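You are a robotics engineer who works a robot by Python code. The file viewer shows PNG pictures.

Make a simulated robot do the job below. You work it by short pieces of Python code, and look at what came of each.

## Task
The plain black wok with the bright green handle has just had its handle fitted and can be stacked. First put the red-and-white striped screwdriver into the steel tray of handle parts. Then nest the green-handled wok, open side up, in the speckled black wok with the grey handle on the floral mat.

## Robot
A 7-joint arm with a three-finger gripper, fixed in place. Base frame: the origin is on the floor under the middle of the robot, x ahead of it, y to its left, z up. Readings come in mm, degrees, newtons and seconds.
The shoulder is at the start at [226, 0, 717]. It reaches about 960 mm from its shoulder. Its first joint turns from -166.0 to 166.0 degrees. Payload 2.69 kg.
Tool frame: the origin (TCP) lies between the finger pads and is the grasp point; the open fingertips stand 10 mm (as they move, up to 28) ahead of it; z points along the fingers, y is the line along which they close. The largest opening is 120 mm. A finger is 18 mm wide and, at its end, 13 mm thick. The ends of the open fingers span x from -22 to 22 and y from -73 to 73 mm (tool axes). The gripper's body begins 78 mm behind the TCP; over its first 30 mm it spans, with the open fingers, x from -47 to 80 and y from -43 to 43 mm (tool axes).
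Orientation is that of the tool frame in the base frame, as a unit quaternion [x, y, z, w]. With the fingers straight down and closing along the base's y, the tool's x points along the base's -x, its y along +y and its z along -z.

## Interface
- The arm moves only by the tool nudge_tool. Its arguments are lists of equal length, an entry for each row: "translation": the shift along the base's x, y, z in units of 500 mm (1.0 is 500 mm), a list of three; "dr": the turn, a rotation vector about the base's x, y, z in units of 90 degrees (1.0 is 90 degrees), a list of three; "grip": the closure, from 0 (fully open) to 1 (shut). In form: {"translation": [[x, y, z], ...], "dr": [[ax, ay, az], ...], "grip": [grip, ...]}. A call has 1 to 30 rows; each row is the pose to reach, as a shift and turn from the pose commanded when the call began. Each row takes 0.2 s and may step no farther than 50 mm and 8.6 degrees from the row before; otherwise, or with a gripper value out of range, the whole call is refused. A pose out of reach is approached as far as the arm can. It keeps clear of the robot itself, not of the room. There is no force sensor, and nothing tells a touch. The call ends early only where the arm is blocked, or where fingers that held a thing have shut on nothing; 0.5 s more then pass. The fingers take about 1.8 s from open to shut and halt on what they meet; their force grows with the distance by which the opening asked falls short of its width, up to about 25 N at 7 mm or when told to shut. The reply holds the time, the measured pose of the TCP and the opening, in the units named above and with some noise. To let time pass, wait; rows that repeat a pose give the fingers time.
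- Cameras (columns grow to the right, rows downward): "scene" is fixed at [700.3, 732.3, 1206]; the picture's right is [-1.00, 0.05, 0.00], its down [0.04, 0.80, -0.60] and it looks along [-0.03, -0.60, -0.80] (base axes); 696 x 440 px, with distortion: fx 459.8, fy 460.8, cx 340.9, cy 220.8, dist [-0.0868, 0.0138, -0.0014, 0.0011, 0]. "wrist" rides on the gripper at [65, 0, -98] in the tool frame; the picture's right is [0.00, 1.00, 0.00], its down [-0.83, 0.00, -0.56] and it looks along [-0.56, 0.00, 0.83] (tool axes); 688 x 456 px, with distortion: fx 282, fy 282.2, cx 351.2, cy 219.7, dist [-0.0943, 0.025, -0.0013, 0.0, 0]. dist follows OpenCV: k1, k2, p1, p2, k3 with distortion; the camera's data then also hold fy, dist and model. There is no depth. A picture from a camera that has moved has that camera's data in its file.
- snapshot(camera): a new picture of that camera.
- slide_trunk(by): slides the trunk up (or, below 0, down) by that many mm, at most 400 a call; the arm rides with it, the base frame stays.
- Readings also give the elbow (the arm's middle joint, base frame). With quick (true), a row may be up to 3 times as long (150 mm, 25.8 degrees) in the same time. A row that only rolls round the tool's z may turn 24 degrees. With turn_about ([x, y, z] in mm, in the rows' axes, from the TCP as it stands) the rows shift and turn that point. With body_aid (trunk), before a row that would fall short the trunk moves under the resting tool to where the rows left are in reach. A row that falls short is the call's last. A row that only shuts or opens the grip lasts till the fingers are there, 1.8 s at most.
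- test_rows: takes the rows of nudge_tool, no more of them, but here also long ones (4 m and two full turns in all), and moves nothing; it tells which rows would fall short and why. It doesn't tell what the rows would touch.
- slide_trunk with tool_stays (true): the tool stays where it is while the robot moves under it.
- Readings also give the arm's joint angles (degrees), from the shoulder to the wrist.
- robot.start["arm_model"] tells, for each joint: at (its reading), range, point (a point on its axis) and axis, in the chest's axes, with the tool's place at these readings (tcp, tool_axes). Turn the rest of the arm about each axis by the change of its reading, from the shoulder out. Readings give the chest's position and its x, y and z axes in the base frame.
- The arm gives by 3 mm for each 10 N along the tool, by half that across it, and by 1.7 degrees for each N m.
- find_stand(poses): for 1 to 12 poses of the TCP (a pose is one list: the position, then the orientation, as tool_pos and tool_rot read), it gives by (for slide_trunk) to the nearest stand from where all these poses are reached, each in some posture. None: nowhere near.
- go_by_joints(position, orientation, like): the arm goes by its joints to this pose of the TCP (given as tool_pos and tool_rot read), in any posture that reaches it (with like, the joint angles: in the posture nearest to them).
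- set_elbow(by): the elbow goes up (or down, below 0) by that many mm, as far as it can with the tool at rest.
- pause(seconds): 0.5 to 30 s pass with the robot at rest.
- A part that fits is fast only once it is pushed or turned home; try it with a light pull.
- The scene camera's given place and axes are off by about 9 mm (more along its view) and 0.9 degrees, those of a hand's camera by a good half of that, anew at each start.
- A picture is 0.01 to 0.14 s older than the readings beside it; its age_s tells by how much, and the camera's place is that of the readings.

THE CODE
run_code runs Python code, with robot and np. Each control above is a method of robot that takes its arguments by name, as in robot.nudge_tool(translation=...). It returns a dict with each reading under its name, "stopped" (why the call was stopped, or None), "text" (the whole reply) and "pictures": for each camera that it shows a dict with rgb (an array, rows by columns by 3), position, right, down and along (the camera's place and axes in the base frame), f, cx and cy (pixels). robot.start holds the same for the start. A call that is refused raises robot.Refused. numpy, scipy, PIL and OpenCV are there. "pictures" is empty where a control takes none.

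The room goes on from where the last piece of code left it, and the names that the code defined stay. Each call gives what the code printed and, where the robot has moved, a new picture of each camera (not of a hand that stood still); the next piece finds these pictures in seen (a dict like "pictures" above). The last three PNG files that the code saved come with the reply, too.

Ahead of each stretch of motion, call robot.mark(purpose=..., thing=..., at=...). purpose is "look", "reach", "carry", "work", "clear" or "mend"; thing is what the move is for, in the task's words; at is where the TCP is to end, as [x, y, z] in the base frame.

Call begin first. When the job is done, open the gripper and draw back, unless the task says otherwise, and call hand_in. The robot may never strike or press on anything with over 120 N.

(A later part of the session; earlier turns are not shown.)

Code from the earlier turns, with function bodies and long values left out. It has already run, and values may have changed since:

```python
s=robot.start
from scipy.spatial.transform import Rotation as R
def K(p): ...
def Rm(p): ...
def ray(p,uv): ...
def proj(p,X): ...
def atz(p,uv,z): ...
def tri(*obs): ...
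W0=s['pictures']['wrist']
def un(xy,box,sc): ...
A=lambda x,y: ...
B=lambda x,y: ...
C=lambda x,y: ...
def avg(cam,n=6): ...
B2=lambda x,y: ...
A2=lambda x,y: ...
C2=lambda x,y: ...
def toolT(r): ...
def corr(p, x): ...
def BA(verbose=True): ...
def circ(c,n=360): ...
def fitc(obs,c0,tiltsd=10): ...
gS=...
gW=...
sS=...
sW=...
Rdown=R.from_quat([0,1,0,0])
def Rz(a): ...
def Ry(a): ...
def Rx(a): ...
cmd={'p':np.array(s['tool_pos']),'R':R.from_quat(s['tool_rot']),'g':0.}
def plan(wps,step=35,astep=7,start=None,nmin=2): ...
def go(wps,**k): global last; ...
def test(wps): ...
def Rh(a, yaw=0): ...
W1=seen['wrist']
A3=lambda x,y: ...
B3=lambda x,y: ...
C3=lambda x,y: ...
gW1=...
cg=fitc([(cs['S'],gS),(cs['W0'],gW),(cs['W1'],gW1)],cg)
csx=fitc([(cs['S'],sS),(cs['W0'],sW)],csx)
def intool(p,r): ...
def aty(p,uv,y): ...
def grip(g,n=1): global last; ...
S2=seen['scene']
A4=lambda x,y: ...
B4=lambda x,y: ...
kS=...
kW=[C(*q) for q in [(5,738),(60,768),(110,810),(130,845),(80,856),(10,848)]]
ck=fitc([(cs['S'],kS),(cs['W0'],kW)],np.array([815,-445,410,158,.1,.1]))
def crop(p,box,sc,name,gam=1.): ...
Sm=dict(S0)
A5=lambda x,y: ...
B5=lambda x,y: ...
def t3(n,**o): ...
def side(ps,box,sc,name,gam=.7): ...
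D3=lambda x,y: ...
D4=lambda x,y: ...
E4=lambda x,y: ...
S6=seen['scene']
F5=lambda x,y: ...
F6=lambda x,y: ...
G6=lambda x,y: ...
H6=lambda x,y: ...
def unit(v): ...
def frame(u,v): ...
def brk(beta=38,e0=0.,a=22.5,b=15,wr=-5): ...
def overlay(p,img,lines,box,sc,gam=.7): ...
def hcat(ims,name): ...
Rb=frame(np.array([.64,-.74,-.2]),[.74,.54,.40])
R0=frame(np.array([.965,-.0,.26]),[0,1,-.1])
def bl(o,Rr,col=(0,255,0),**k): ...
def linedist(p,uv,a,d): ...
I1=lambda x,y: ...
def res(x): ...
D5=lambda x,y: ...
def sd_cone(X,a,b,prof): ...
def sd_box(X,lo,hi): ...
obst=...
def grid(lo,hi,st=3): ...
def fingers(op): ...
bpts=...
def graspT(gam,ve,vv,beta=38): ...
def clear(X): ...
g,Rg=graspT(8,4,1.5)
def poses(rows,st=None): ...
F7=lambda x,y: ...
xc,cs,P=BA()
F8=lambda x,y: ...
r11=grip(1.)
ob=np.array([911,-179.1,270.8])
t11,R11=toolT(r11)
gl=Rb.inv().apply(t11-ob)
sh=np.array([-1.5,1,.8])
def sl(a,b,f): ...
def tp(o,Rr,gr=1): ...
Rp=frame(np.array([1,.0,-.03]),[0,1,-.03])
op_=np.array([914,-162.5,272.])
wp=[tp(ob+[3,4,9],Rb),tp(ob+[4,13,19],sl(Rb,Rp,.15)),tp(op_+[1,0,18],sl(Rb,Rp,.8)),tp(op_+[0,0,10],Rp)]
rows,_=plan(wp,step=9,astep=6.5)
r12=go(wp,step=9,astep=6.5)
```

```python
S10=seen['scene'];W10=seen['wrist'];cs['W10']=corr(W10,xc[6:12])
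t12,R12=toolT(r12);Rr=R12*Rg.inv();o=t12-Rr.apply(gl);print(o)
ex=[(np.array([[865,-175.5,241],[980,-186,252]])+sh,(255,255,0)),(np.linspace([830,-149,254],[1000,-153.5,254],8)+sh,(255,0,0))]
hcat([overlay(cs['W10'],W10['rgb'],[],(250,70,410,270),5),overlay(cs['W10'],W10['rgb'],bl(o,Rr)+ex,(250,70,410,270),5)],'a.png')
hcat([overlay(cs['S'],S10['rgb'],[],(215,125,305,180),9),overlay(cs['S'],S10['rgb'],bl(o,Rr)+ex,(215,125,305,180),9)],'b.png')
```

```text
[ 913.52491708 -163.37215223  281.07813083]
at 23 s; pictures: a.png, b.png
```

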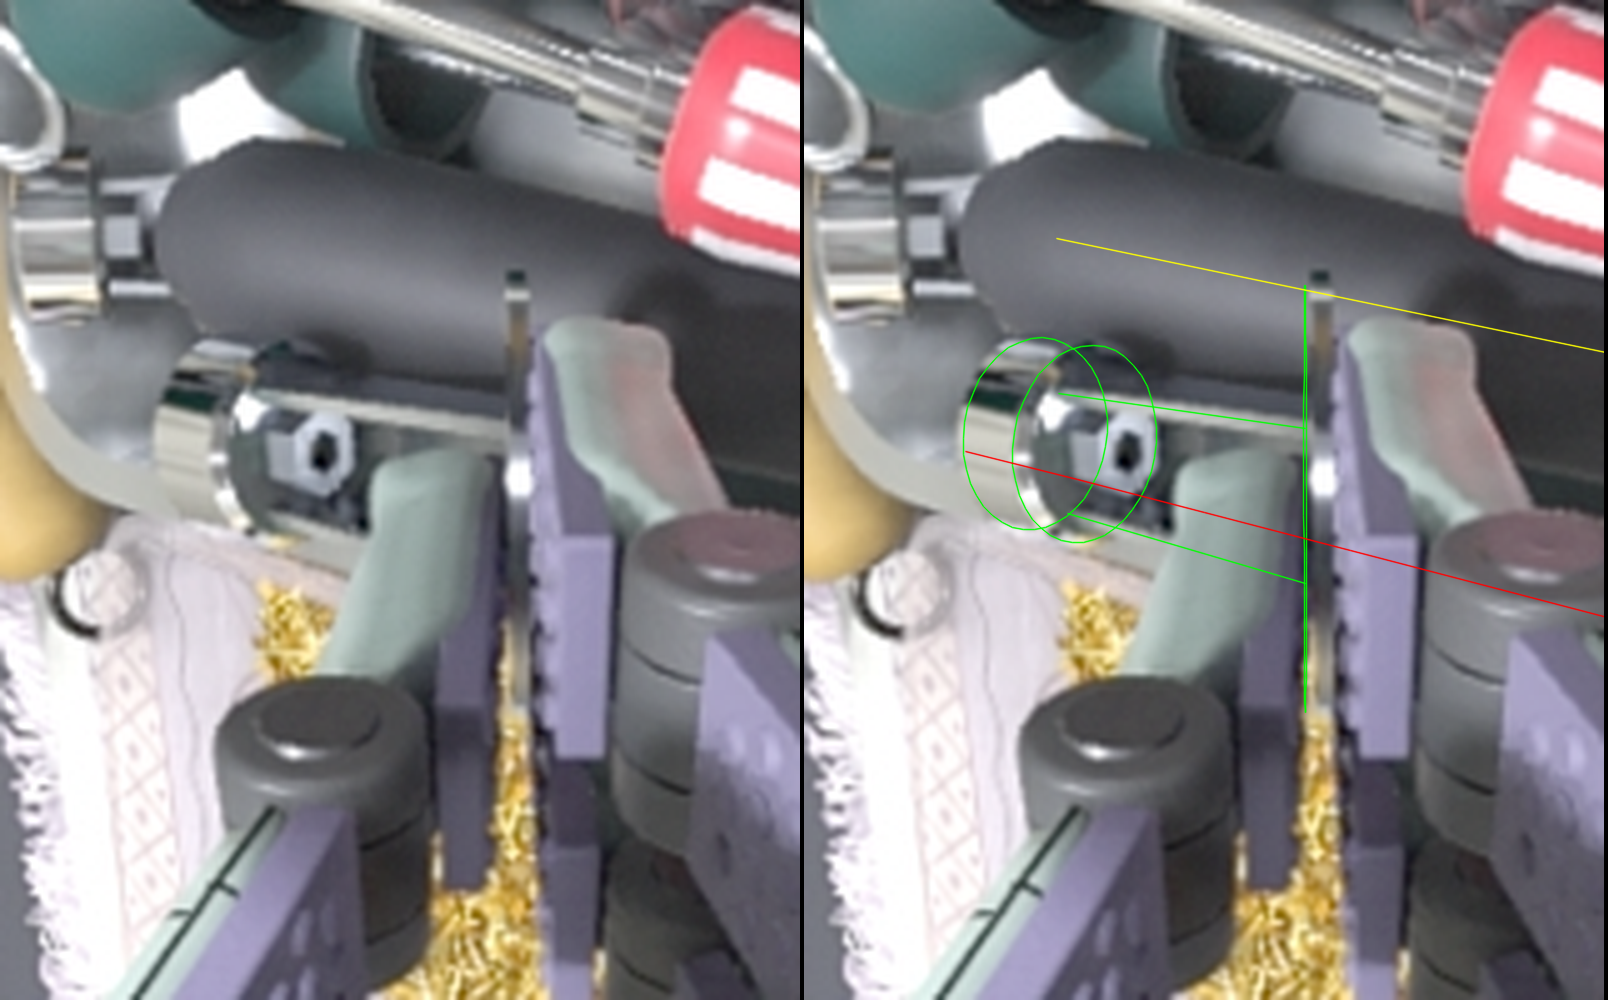

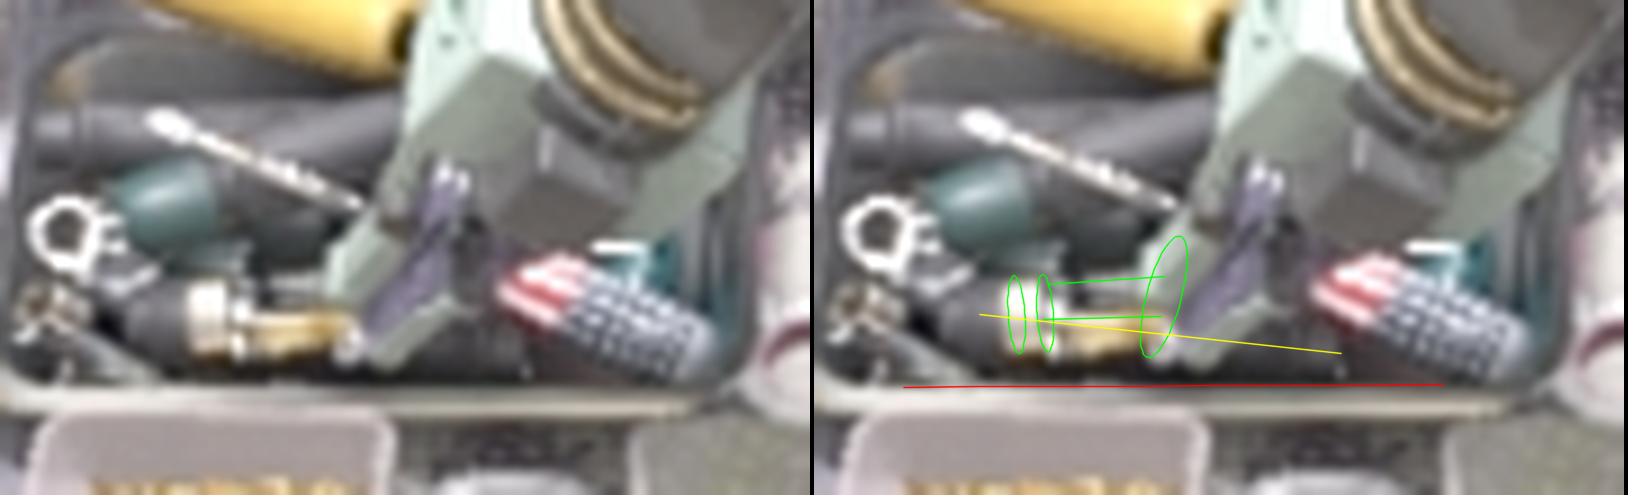

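```python
from scipy.optimize import minimize
def Rbr(roll,pitch,yaw): return Rz(yaw)*Ry(-pitch)*Rx(roll)
def h3d(X):
    a=np.array([865,-175.5,241]);d=unit(np.array([980,-186,252])-a);t=(X-a)@d
    return np.linalg.norm(X-a-np.outer(t,d),axis=1)-np.interp(t,[0,13,45,90,130],[10,13,13,14.5,13])
def con(x):
    X=Rbr(*x[2:]).apply(bpts)+[914,x[0],x[1]]-sh
    return np.r_[h3d(X),obst['rim'](X)]
for r0 in (-10,0,10):
    o=minimize(lambda x:x[1]+Rbr(*x[2:]).apply([17,0,-4])[2],[-162,272,r0,0,0],constraints={'type':'ineq','fun':con},bounds=[(-170,-150),(250,290),(r0,r0),(-20,30),(-15,15)],method='SLSQP')
    print(o.x.round(1),round(o.fun,1),np.degrees((Rbr(*o.x[2:])*R0.inv()).magnitude()).round())
for x in ([-160.5,271,-5,-1,-1],[-160.5,269.5,-5,1,-1],[-160.5,268,-5,3,-1]):
    Rr=Rbr(*x[2:]);o=np.array([914,x[0],x[1]]);p_,R_,_=tp(o,Rr);c=con(x).reshape(2,-1)
    print(x,'plate',c[:,:41].min(1).round(1),'ring',c[:,-82:].min(1).round(1),clear(R_.apply(fingers(12)-[0,0,2])+p_-sh))
```

```text
[-159.3  268.2  -10.    -0.2    1. ] 264.2 16.0
[-156.6  267.7    0.     0.7   -4.3] 263.9 16.0
[-151.4  266.9   10.     3.3  -11.9] 263.9 22.0
[-160.5, 271, -5, -1, -1] plate [1.9 3. ] ring [-0.6  2.3] {'sd': 7.0, 'h3': 7.6, 'h2': 49.7, 'rim': 3.2, 'rivetbox': 3.6, 'br1': 21.0}
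[-160.5, 269.5, -5, 1, -1] plate [0.7 1.8] ring [-0.7  2.2] {'sd': 7.1, 'h3': 5.4, 'h2': 49.6, 'rim': 1.1, 'rivetbox': 2.9, 'br1': 21.0}
[-160.5, 268, -5, 3, -1] plate [-0.4  0.8] ring [-0.8  2.1] {'sd': 7.4, 'h3': 3.2, 'h2': 49.5, 'rim': -1.1, 'rivetbox': 2.8, 'br1': 21.1}
at 23 s; pictures: none, as the robot has not moved
```

```python
Rp=Rbr(-7,0,.5);op_=np.array([914,-160.,270.])
r13=go([tp(op_,Rp)],step=7,astep=4)
```

```text
4 rows; None 
clock: 24.7
tool_pos: [893.7, -153.1, 291.6]
tool_rot: [-0.66, 0.664, -0.32, 0.148]
opening: 2.0
joint angles: [46.9, 87.6, -126.3, 82.8, 37.6, -42.3, -15.5]
elbow: [492.9, -244.2, 680.9]
joints allow a turn about the tool's z of: [260.0, -180.0]
trunk travel left (down, up): [-294.0, 319.0]
chest position: [125.0, 1.2, 716.5]
chest axes: [[1.0, 0.0, 0.0003], [0.0, 1.0, -0.0001], [-0.0003, 0.0001, 1.0]]
at 25 s; pictures: scene, wrist
```

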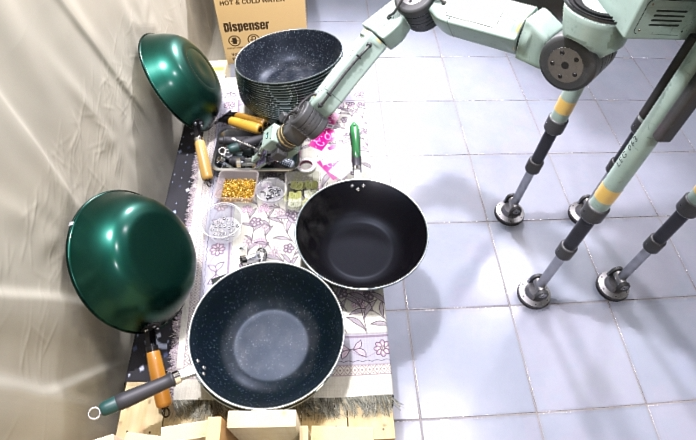

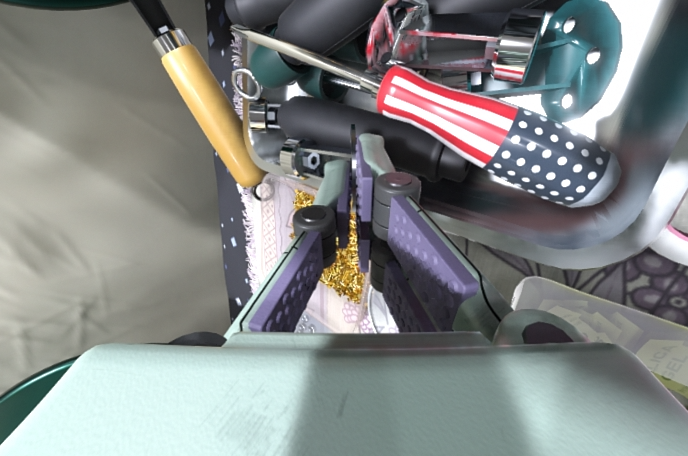

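```python
S11=seen['scene'];W11=seen['wrist'];cs['W11']=corr(W11,xc[6:12])
t13,R13=toolT(r13);Rr=R13*Rg.inv();o=t13-Rr.apply(gl);print(o)
hcat([overlay(cs['W11'],W11['rgb'],[],(250,70,410,270),5),overlay(cs['W11'],W11['rgb'],bl(o,Rr)+ex,(250,70,410,270),5)],'a.png')
hcat([overlay(cs['S'],S11['rgb'],[],(215,125,305,180),9),overlay(cs['S'],S11['rgb'],bl(o,Rr)+ex,(215,125,305,180),9)],'b.png')
```

```text
[ 913.29906028 -158.73582924  270.87479156]
at 25 s; pictures: a.png, b.png
```

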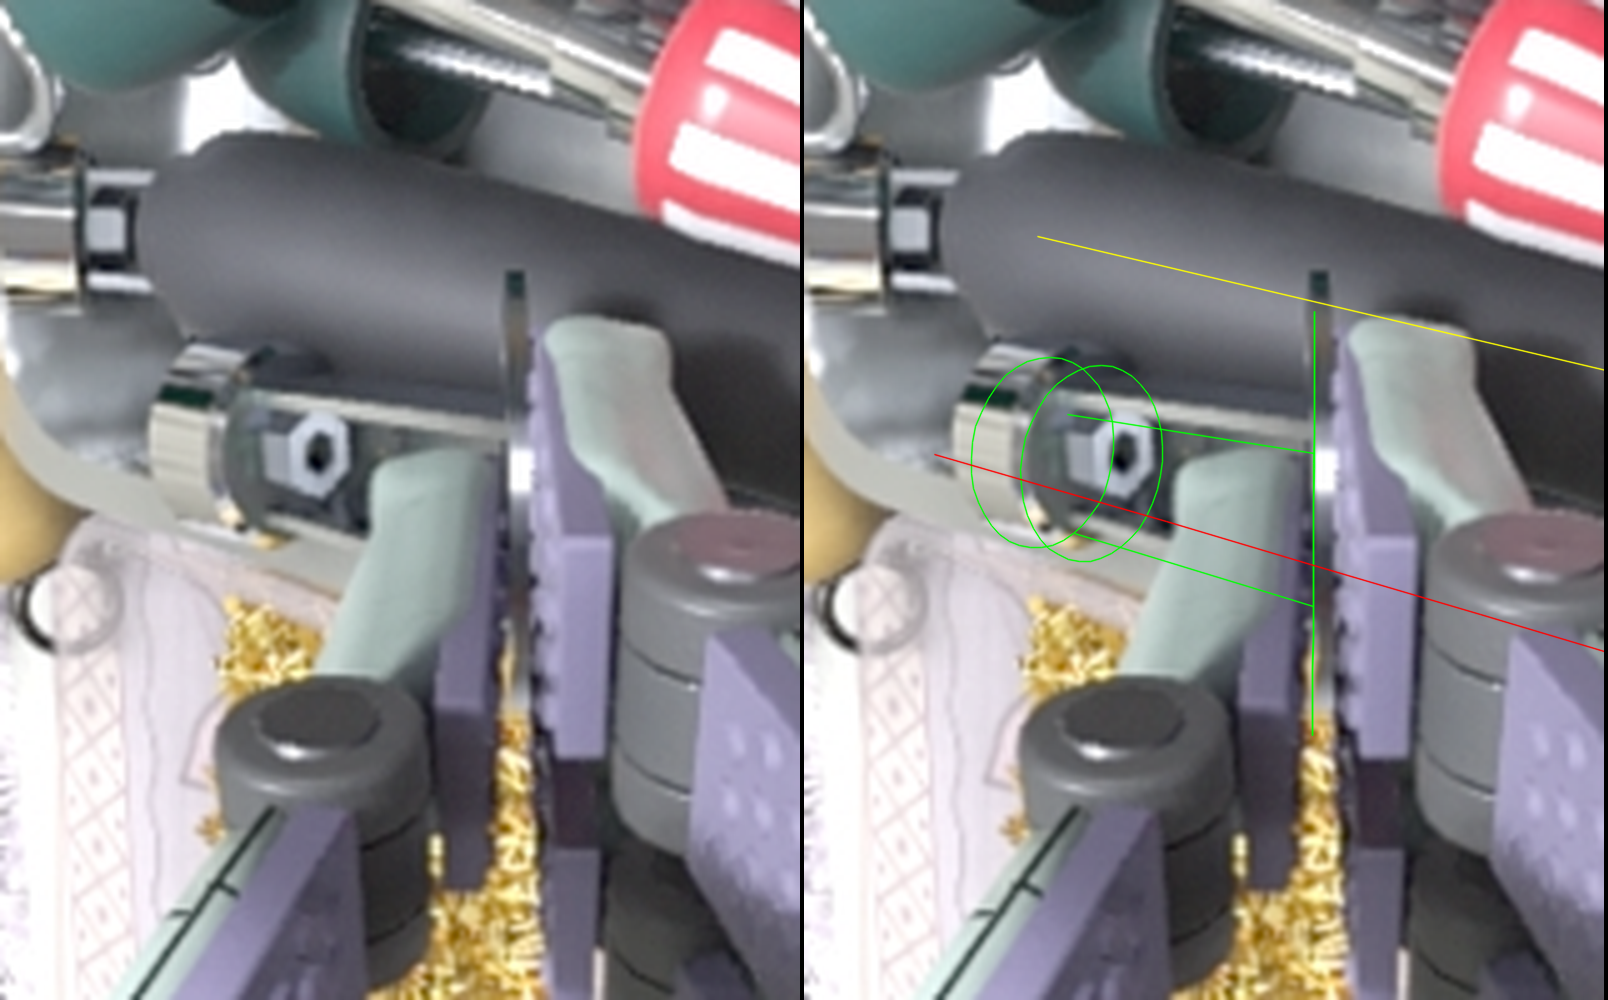

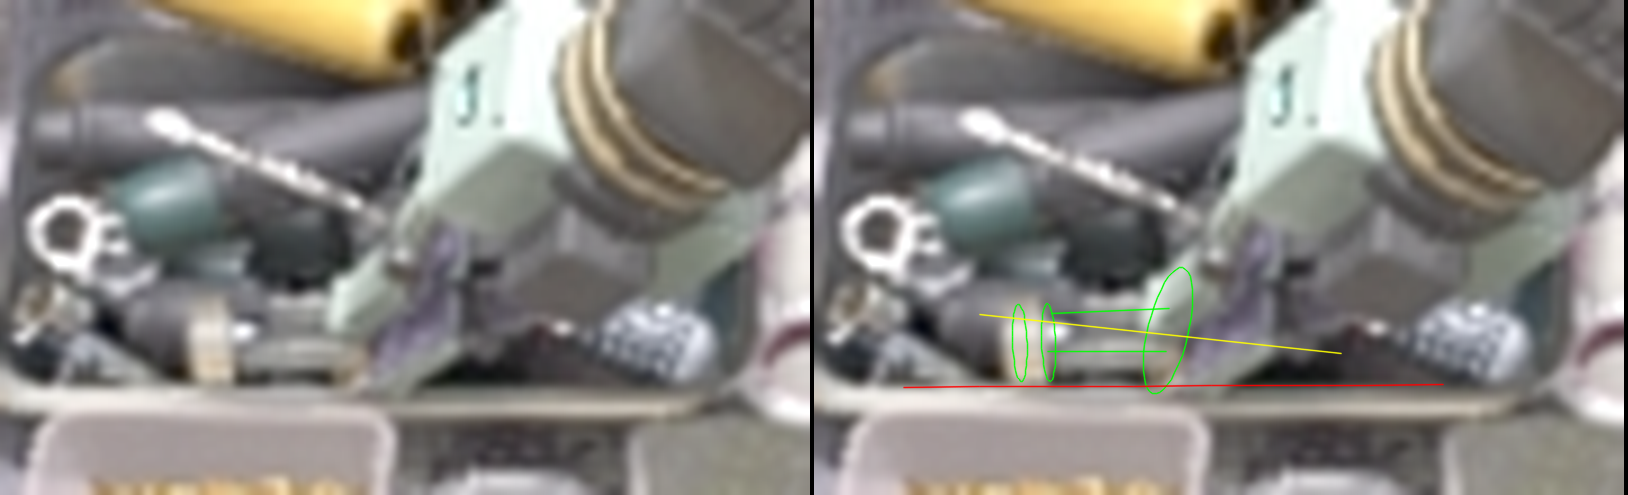

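```python
Wn=intool(W0,s)
def tcp_from(p):
    Rt=R.from_matrix(Rm(p).T@Rm(Wn));return p['position']-Rt.apply(Wn['position']),Rt
print(tcp_from(W11)[0],cmd['p'])
robot.mark(purpose='clear',thing='loose chrome bracket in the steel tray of handle parts',at=[860,-142,345])
r14=grip(.925)
```

```text
[ 894.48341187 -151.92673839  293.92001061] [ 894.59204972 -154.4215811   290.91967276]
None clock: 26.2
tool_pos: [893.8, -152.6, 290.8]
tool_rot: [0.666, -0.66, 0.317, -0.145]
opening: 7.9
joint angles: [46.6, 87.8, -126.6, 82.6, 38.6, -41.9, -16.5]
elbow: [494.2, -240.4, 681.8]
joints allow a turn about the tool's z of: [260.0, -180.0]
trunk travel left (down, up): [-294.0, 319.0]
chest position: [125.1, 1.2, 716.4]
chest axes: [[1.0, 0.0, 0.0], [0.0, 1.0, 0.0], [0.0, 0.0, 1.0]]
at 26 s; pictures: scene, wrist
```

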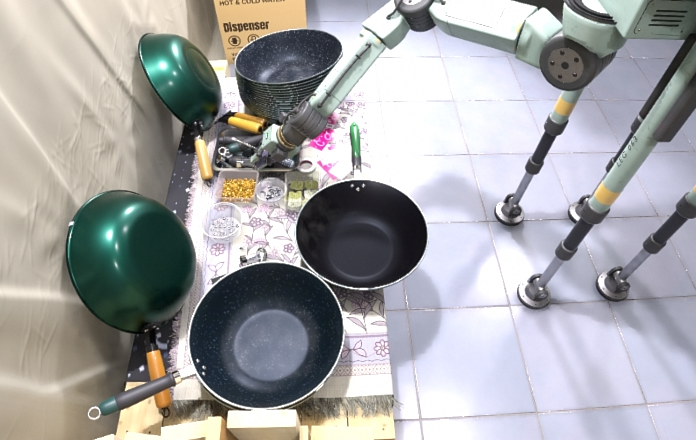

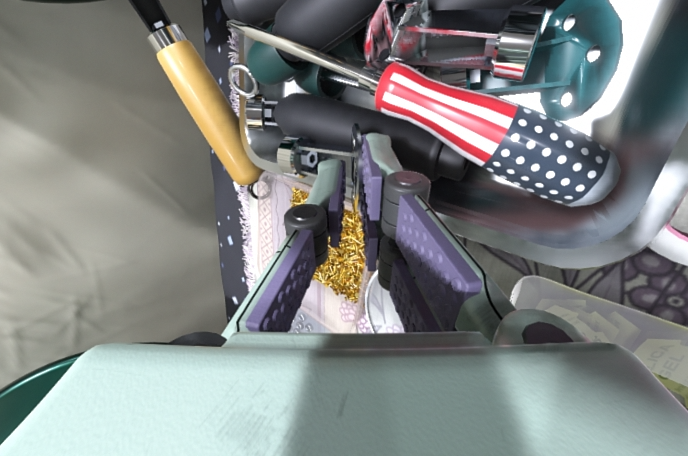

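```python
S12=seen['scene'];W12=seen['wrist'];cs['W12']=corr(W12,xc[6:12])
side([W11,W12],(250,70,410,270),5,'a.png');side([S2,S12],(215,125,305,180),9,'b.png');print(tcp_from(W12)[0])
```

```text
[ 894.32826287 -151.99728491  293.21049307]
at 26 s; pictures: a.png, b.png
```

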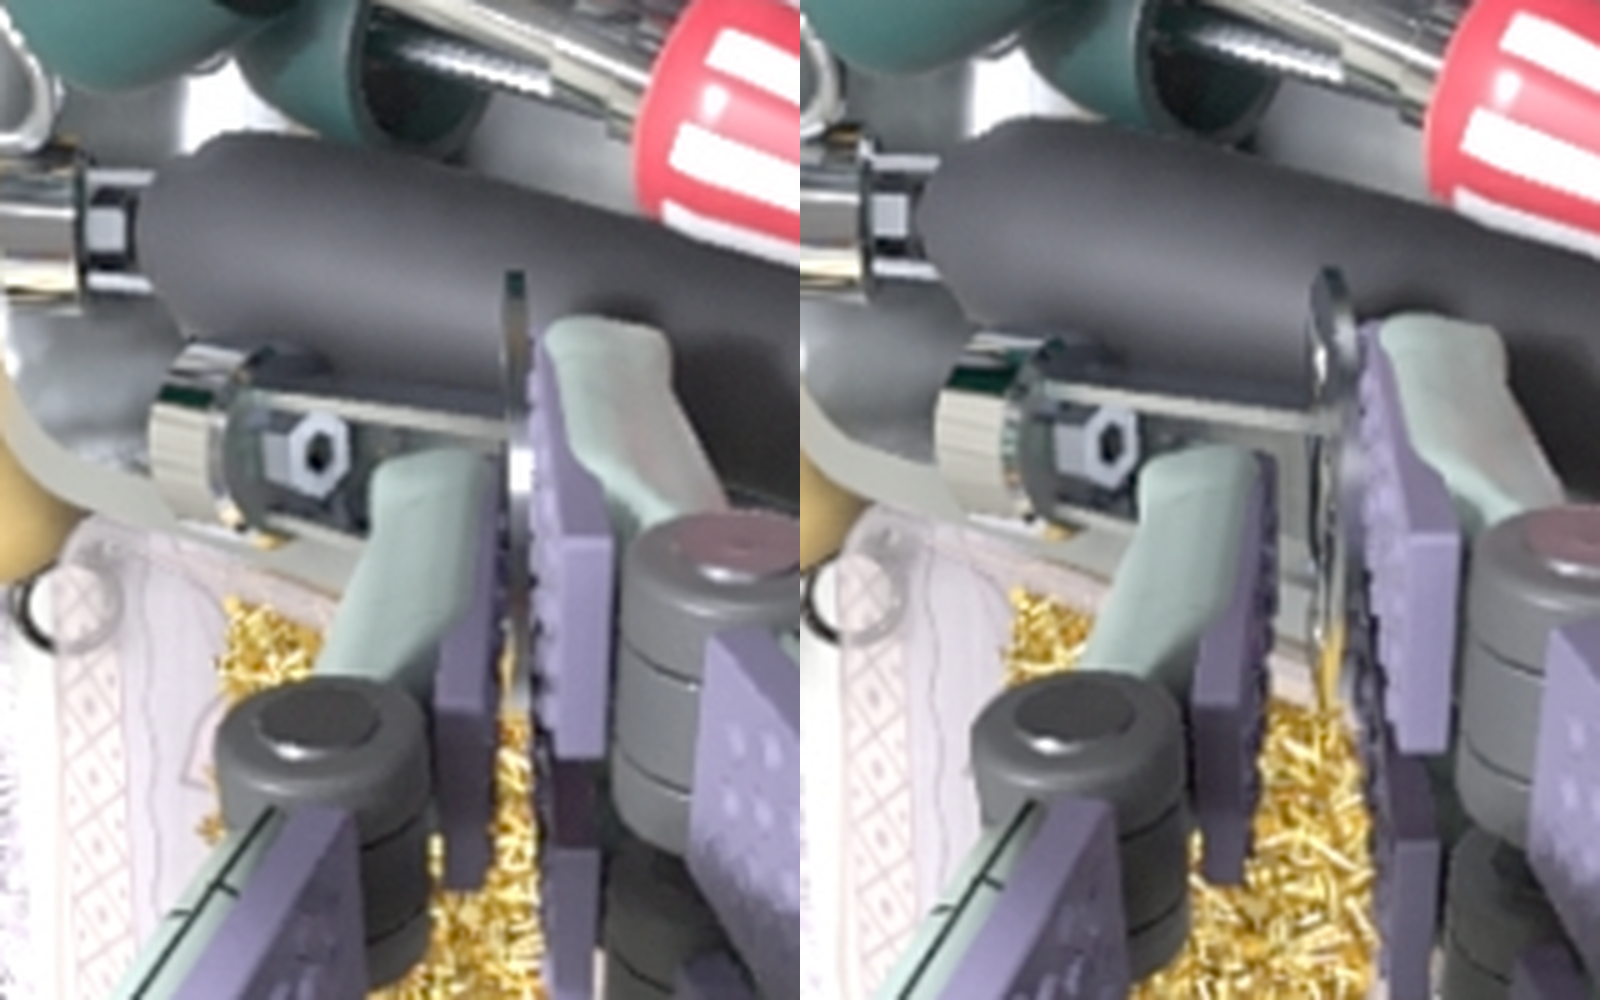

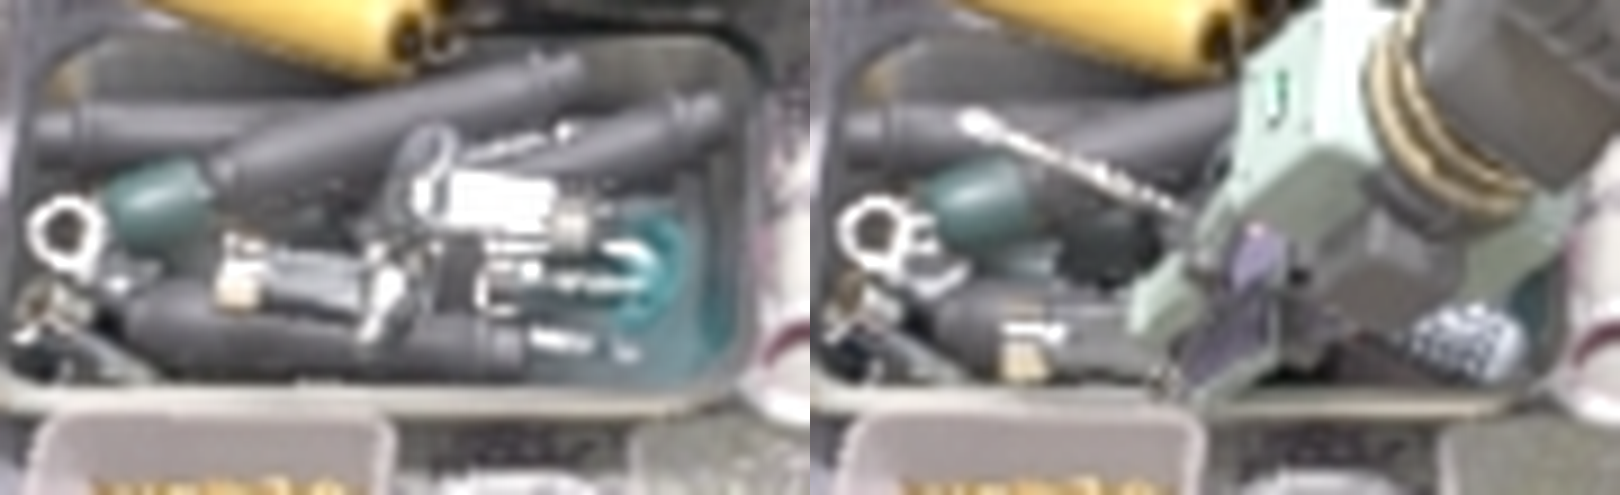

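```python
crop(Sm,(340,115,375,195),14,'a.png',1.3);crop(W0,(20,170,150,215),11,'b.png',1.);crop(W1,(0,135,130,215),10,'c.png',1.)
cg=fitc([(cs['S'],gS),(cs['W0'],gW),(cs['W1'],gW1)],cg)
csx=fitc([(cs['S'],sS),(cs['W0'],sW)],csx)
ck=fitc([(cs['S'],kS),(cs['W0'],kW)],ck)
```

```text
[629.5 110.6 313.4 157.5  -0.9  -0.7] rms 0.76
[838.9 363.4 328.4 158.1  -0.3   0.2] rms 0.84
[ 814.9 -435.8  428.2  156.9    6.4    6.1] rms 0.3
at 26 s; pictures: a.png, b.png, c.png
```

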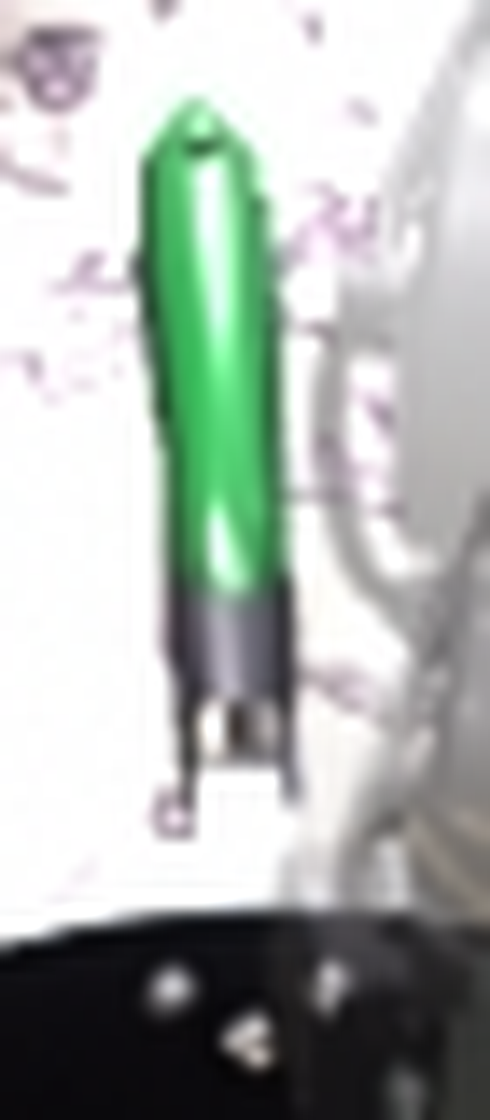

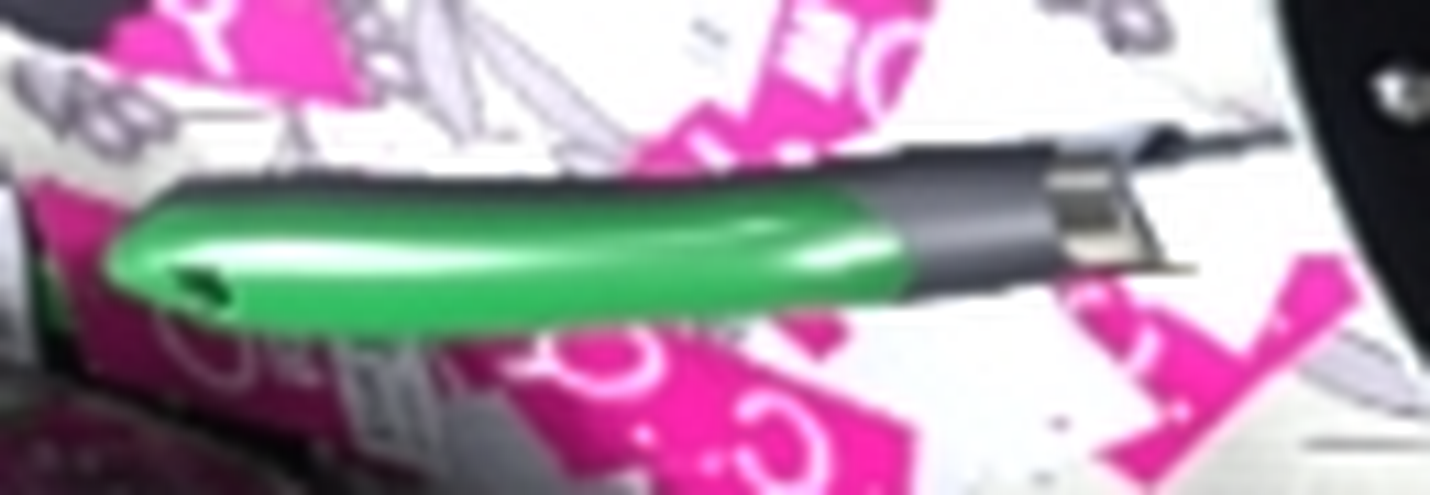

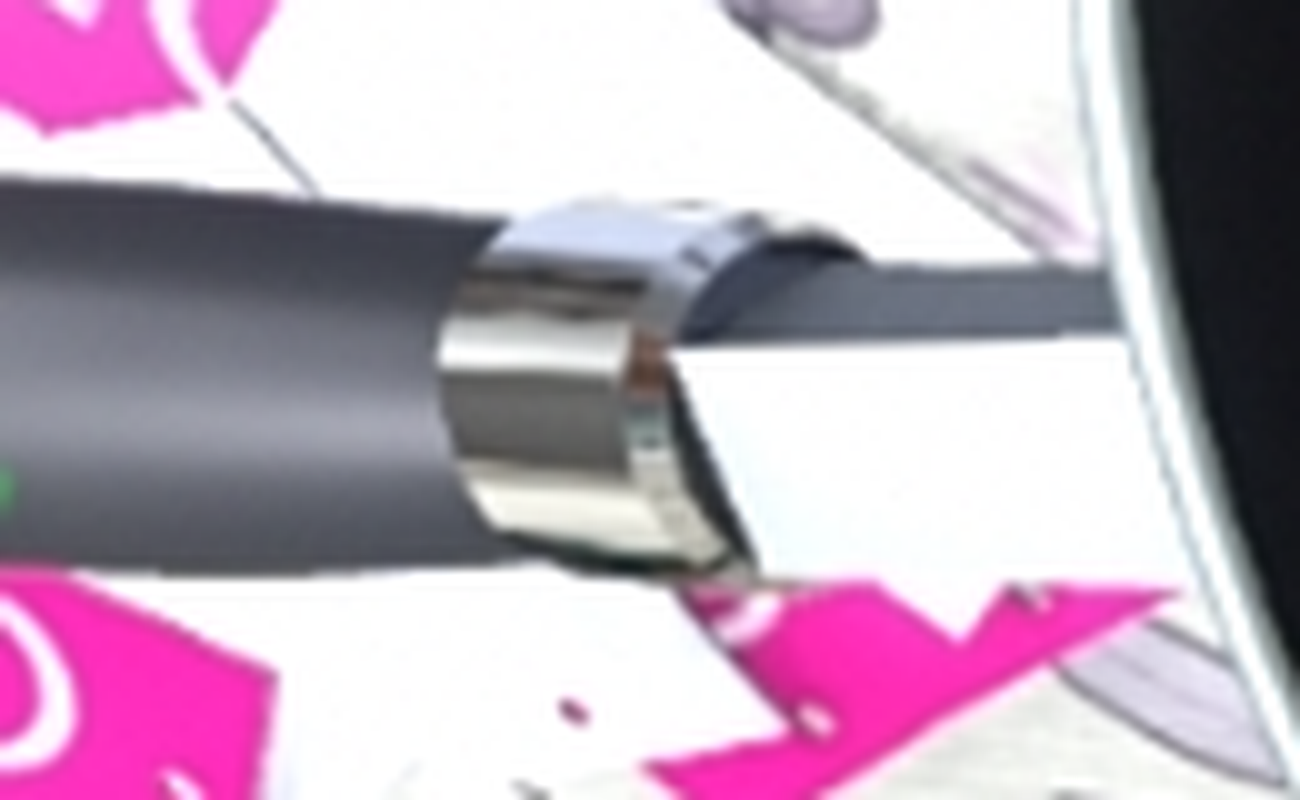

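```python
JS=lambda x,y:un((x,y),(340,115),14);J0=lambda x,y:un((x,y),(20,170),11);J1=lambda x,y:un((x,y),(0,135),10)
t3('end',S=JS(197,97),W0=J0(103,265));t3('hole',S=JS(200,146),W0=J0(203,286));t3('green start',S=JS(228,597),W0=J0(915,262),W1=J1(12,485));t3('collar rear top',S=JS(237,698),W0=J0(1050,228),W1=J1(455,460))
def atx(p,uv,x):
    d=ray(p,uv);return p['position']+d*((x-p['position'][0])/d[:,0])[:,None]
mid=[J0(200,247),J0(300,253),J0(450,259),J0(600,252),J0(750,239),J0(900,223),J0(1050,212),J0(1140,200)]
hc=atx(cs['W0'],mid,630.3);print(hc.round(1));print(atx(cs['W1'],[J1(50,372),J1(250,385),J1(520,390),J1(700,390)],630.3).round(1))
for l,r_,y,z in[(142,262,180,322),(143,277,290,322),(163,283,440,318),(166,294,620,310),(180,295,720,306)]: print(atz(cs['S'],[JS(l,y),JS(r_,y)],z).round(1).tolist())
St=intool(cs['S'],s)
for y in (13,15,17): print('box',aty(St,[A2(200,332),A2(290,330),A2(232,180),A2(340,180)],y).round(1).tolist(),aty(St,[A2(157,182),A2(197,32)],-y).round(1).tolist())
crop(S11,(245,70,335,180),10,'a.png');crop(S6,(250,25,320,150),9,'b.png')
```

```text
end [ 630.7 -250.2  328.4] [array([ 0.1, -0.3]), array([ 0.8, -0. ])]
hole [ 631.5 -228.7  334. ] [array([ 0. , -0.1]), array([ 0.3, -0. ])]
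green start [ 631.7 -111.3  327.1] [array([0., 0.]), array([-0.1,  0.3]), array([ 0.6, -0.6])]
collar rear top [630.7 -93.2 318.7] [array([0., 0.]), array([0.1, 0.5]), array([-0.1, -1.3])]
[[ 630.3 -240.2  323.1]
 [ 630.3 -220.6  325.1]
 [ 630.3 -192.3  327.2]
 [ 630.3 -167.8  324.9]
 [ 630.3 -144.9  320.7]
 [ 630.3 -122.4  315.5]
 [ 630.3  -98.4  312. ]
 [ 630.3  -85.3  308. ]]
[[ 630.3 -119.   317.1]
 [ 630.3 -108.8  315.4]
 [ 630.3  -95.3  311.6]
 [ 630.3  -85.9  308.6]]
[[642.7, -231.8, 322.0], [618.6, -231.2, 322.0]]
[[643.9, -200.1, 322.0], [617.4, -199.4, 322.0]]
[[641.6, -162.4, 318.0], [618.2, -161.7, 318.0]]
[[642.7, -121.9, 310.0], [618.1, -121.2, 310.0]]
[[640.9, -99.6, 306.0], [619.1, -99.0, 306.0]]
box [[-40.8, 13.0, -81.5], [-26.4, 13.0, -81.5], [-43.8, 13.0, -117.6], [-27.1, 13.0, -117.2]] [[-44.1, -13.0, -87.5], [-45.1, -13.0, -122.1]]
box [[-41.8, 15.0, -84.0], [-27.4, 15.0, -84.0], [-44.7, 15.0, -119.9], [-28.1, 15.0, -119.5]] [[-43.3, -15.0, -85.2], [-44.2, -15.0, -120.0]]
box [[-42.7, 17.0, -86.5], [-28.4, 17.0, -86.5], [-45.6, 17.0, -122.3], [-29.1, 17.0, -121.8]] [[-42.4, -17.0, -82.9], [-43.4, -17.0, -117.8]]
at 26 s; pictures: a.png, b.png
```

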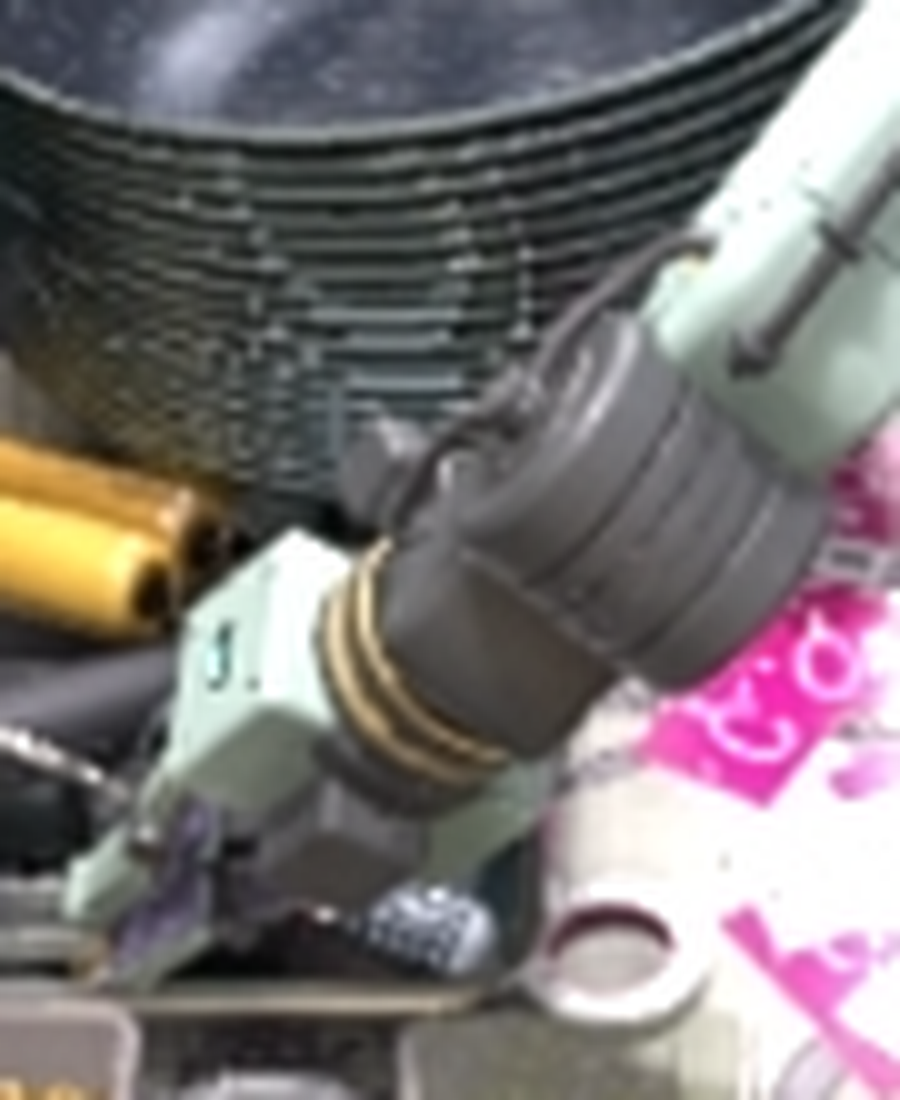

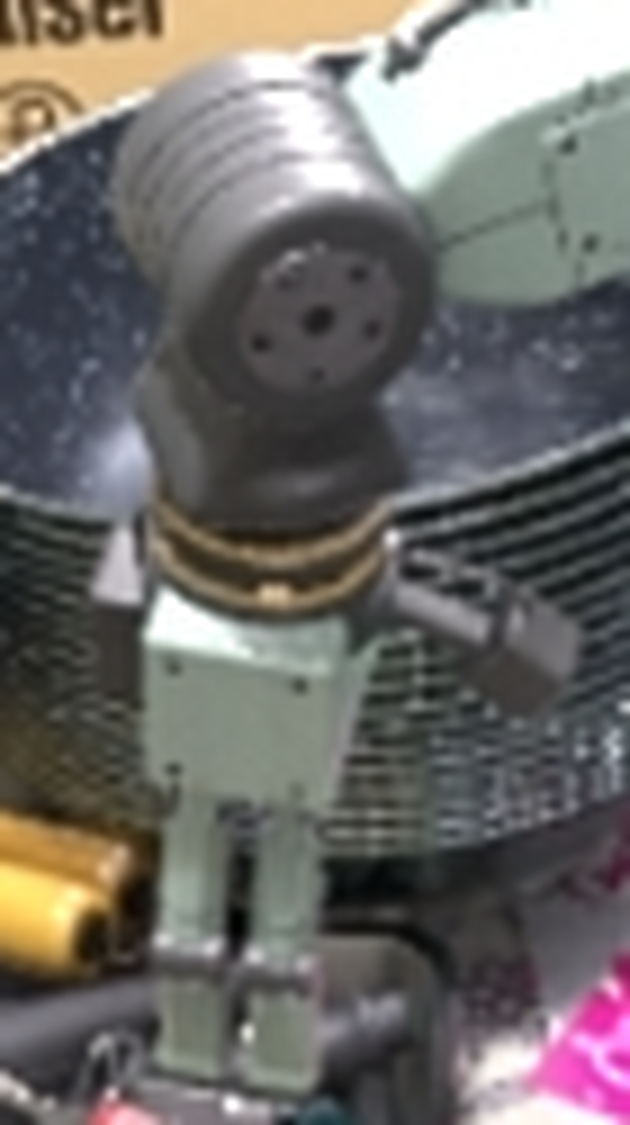

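```python
Rc=cmd['R'];pc=cmd['p'].copy()
r15=go([(pc+Rc.apply([0,2,-14]),Rc,.925),(pc+Rc.apply([0,1,-32]),Rc,.925),(pc+Rc.apply([0,-5,-62]),Rz(-12)*Rc,.78)],step=14)
```

```text
7 rows; None 
clock: 28.1
tool_pos: [860.0, -139.4, 340.4]
tool_rot: [-0.59, 0.727, -0.331, 0.114]
opening: 26.9
joint angles: [48.4, 91.6, -121.6, 93.8, 41.1, -58.6, -6.7]
elbow: [486.2, -250.2, 708.5]
joints allow a turn about the tool's z of: [240.0, -180.0]
trunk travel left (down, up): [-294.0, 319.0]
chest position: [125.1, 1.2, 716.4]
chest axes: [[1.0, 0.0, 0.0], [0.0, 1.0, 0.0], [0.0, 0.0, 1.0]]
at 28 s; pictures: scene, wrist
```

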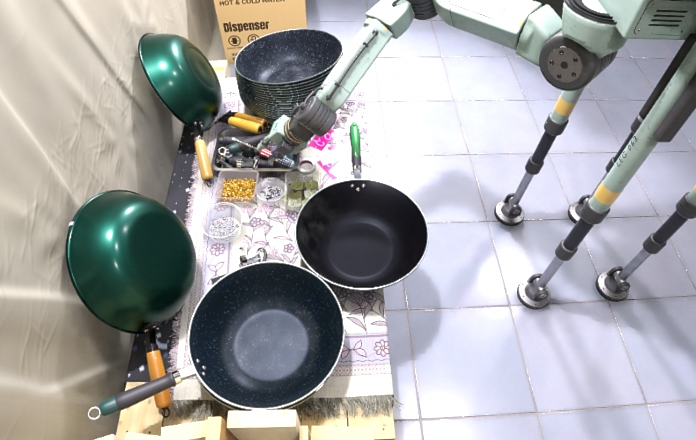

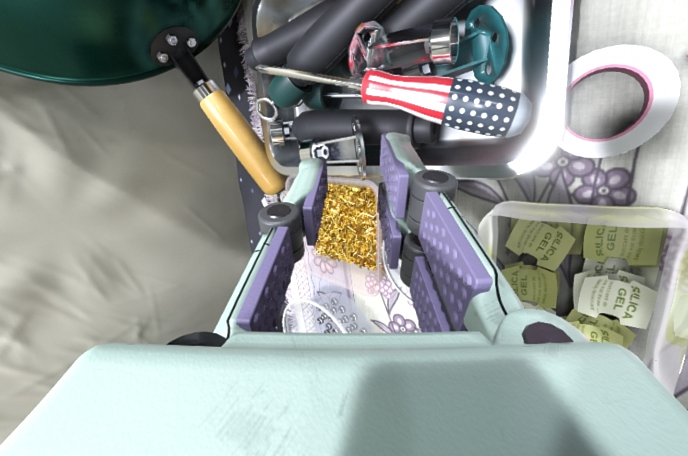

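```python
S13=seen['scene'];W13=seen['wrist'];cs['W13']=corr(W13,xc[6:12])
Rf=Rbr(-7,4,1);of=np.array([913.5,-159,268.])
hcat([overlay(cs['W13'],W13['rgb'],[],(260,20,420,190),5),overlay(cs['W13'],W13['rgb'],bl(of,Rf)+ex,(260,20,420,190),5)],'a.png')
hcat([overlay(cs['S'],S2['rgb'],[],(215,125,305,180),9),overlay(cs['S'],S13['rgb'],[],(215,125,305,180),9)],'b.png')
```

```text
at 28 s; pictures: a.png, b.png
```

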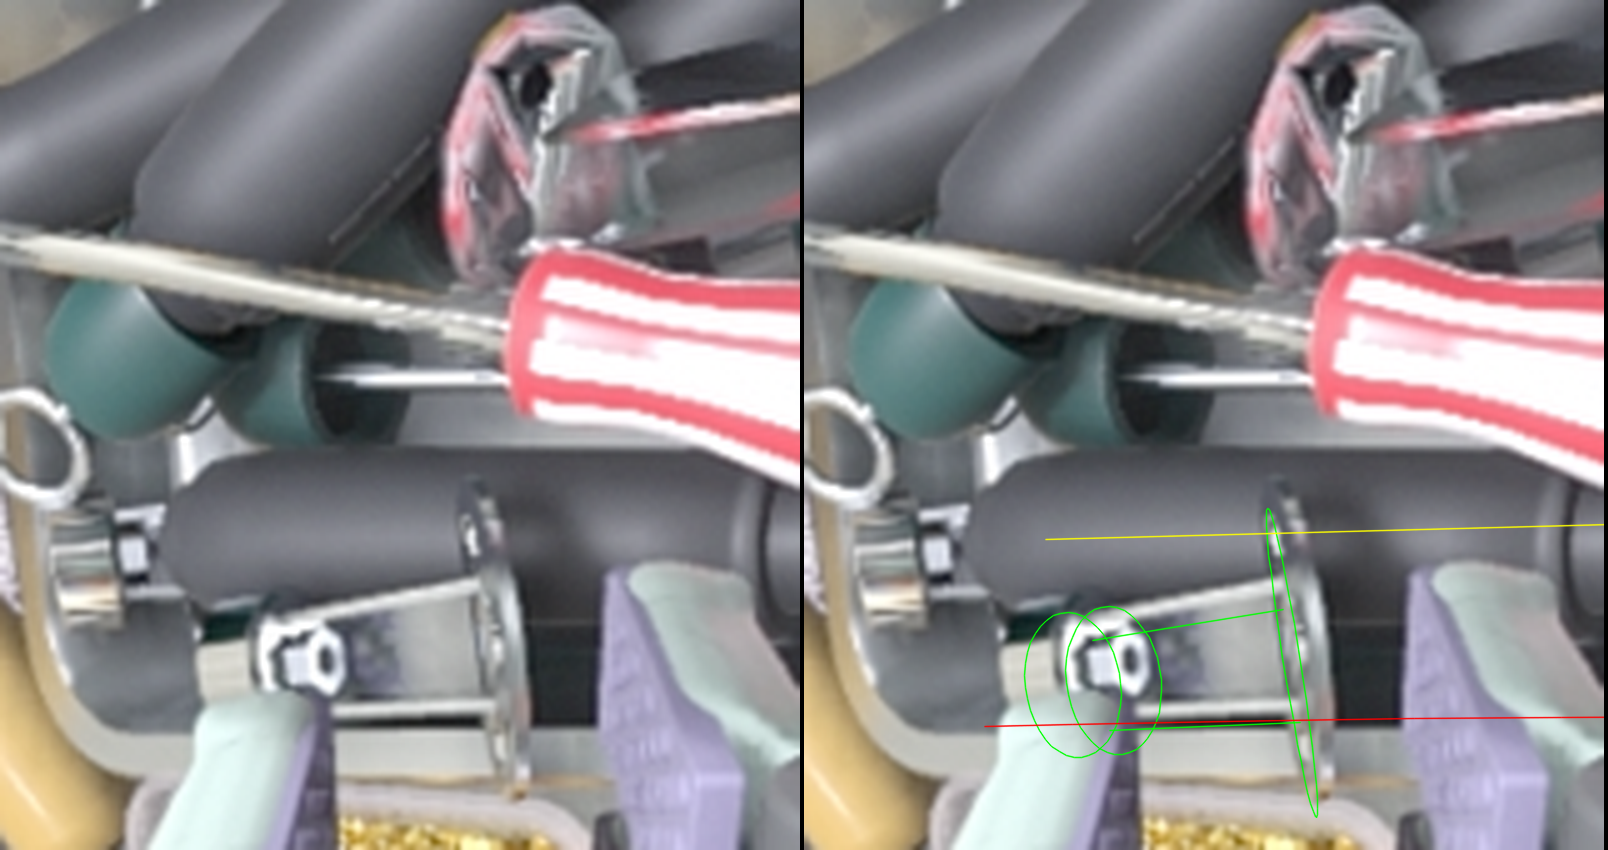

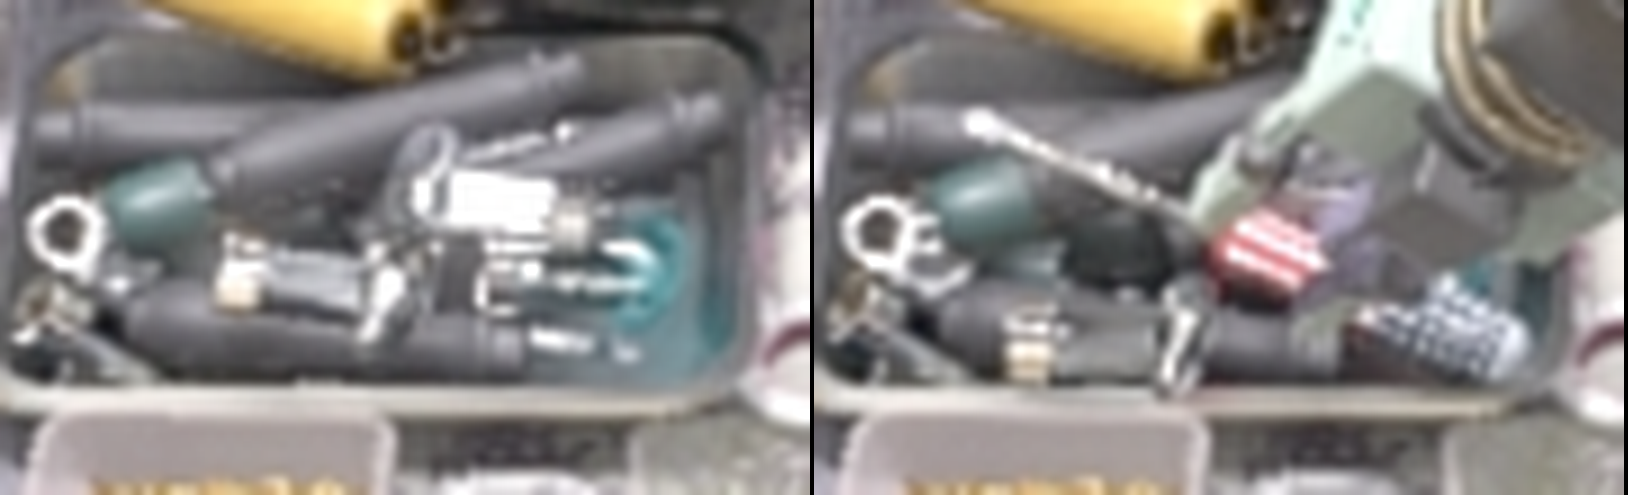

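```python
kc=circ(ck,120)
def stackd(X):
    # hull of the leaning stack, as rings
    rings=np.vstack([kc+(np.array([8,-45,-140])*f) for f in np.linspace(0,1,8)]+[ck[:3]+(kc-ck[:3])*f for f in(.85,.7)])
    return np.linalg.norm(X[:,None]-rings,axis=2).min(1)
sph=np.array([[0,0,10,40],[0,0,-35,55],[0,0,-105,55],[-35,0,-102,28],[68,0,-108,25],[0,0,-165,42],[0,0,-235,52]],float)
Rw=Rh(45)
wp=[([810,-122,388],Rz(42)*Ry(-14)*Rx(-12)*Rdown,.6),([740,-115,412],Rz(-10)*Ry(-12)*Rdown,.5),([665,-122,405],Rh(58,-22),.5),([630.4,-128,362],Rw,.5)]
rows,_=plan(wp,step=35,astep=8.3)
print(len(rows['grip']))
for p_,R_,g_ in poses(rows):
    X=R_.apply(sph[:,:3])+p_;print(p_.round(),X[-1].round(),(stackd(X)-sph[:,3]).min().round(),(X[:,2]-sph[:,3]).min().round())
print(robot.test_rows(**rows)['text'])
```

```text
31
[ 858. -139.  344.] [733. -59. 526.] 92.0 296.0
[ 853. -136.  350.] [735. -63. 540.] 93.0 302.0
[ 846. -133.  359.] [738. -71. 559.] 94.0 311.0
[ 838. -129.  368.] [740. -81. 576.] 96.0 319.0
[ 829. -126.  375.] [740. -93. 590.] 99.0 326.0
[ 820. -124.  382.] [ 739. -106.  602.] 102.0 333.0
[ 811. -122.  388.] [ 736. -122.  611.] 105.0 338.0
[ 800. -120.  393.] [ 729. -119.  617.] 107.0 343.0
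[ 789. -119.  398.] [ 721. -114.  623.] 110.0 349.0
[ 776. -118.  403.] [ 713. -111.  629.] 113.0 353.0
[ 764. -116.  407.] [ 705. -109.  635.] 116.0 358.0
[ 753. -115.  410.] [ 698. -107.  639.] 119.0 361.0
[ 743. -115.  412.] [ 693. -106.  641.] 121.0 362.0
[ 735. -115.  412.] [ 692. -111.  643.] 122.0 362.0
[ 729. -115.  412.] [ 693. -120.  644.] 122.0 362.0
[ 723. -115.  412.] [ 693. -129.  645.] 122.0 362.0
[ 717. -116.  412.] [ 693. -139.  644.] 122.0 362.0
[ 712. -116.  411.] [ 691. -150.  643.] 122.0 362.0
[ 708. -116.  411.] [ 689. -161.  641.] 117.0 361.0
[ 703. -117.  411.] [ 686. -172.  638.] 111.0 361.0
[ 699. -117.  410.] [ 681. -183.  635.] 107.0 361.0
[ 694. -118.  410.] [ 674. -194.  631.] 104.0 360.0
[ 689. -119.  409.] [ 666. -205.  626.] 102.0 360.0
[ 684. -120.  408.] [ 656. -215.  621.] 103.0 359.0
[ 678. -120.  407.] [ 645. -224.  615.] 105.0 358.0
[ 671. -121.  406.] [ 631. -232.  609.] 107.0 357.0
[ 664. -122.  405.] [ 619. -241.  602.] 107.0 356.0
[ 654. -124.  396.] [ 622. -261.  584.] 98.0 348.0
[ 642. -126.  379.] [ 626. -279.  557.] 87.0 332.0
[ 634. -127.  368.] [ 629. -289.  538.] 66.0 320.0
[ 630. -128.  362.] [ 630. -294.  528.] 57.0 315.0
Traceback (most recent call last):
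  File "code51", line 14, in <module>
    print(robot.test_rows(**rows)['text'])
          ~~~~~~~~~~~~~~~^^^^^^^^
Refused: translation must be a list of 1 to 30 entries
at 28 s; pictures: none, as the robot has not moved
```

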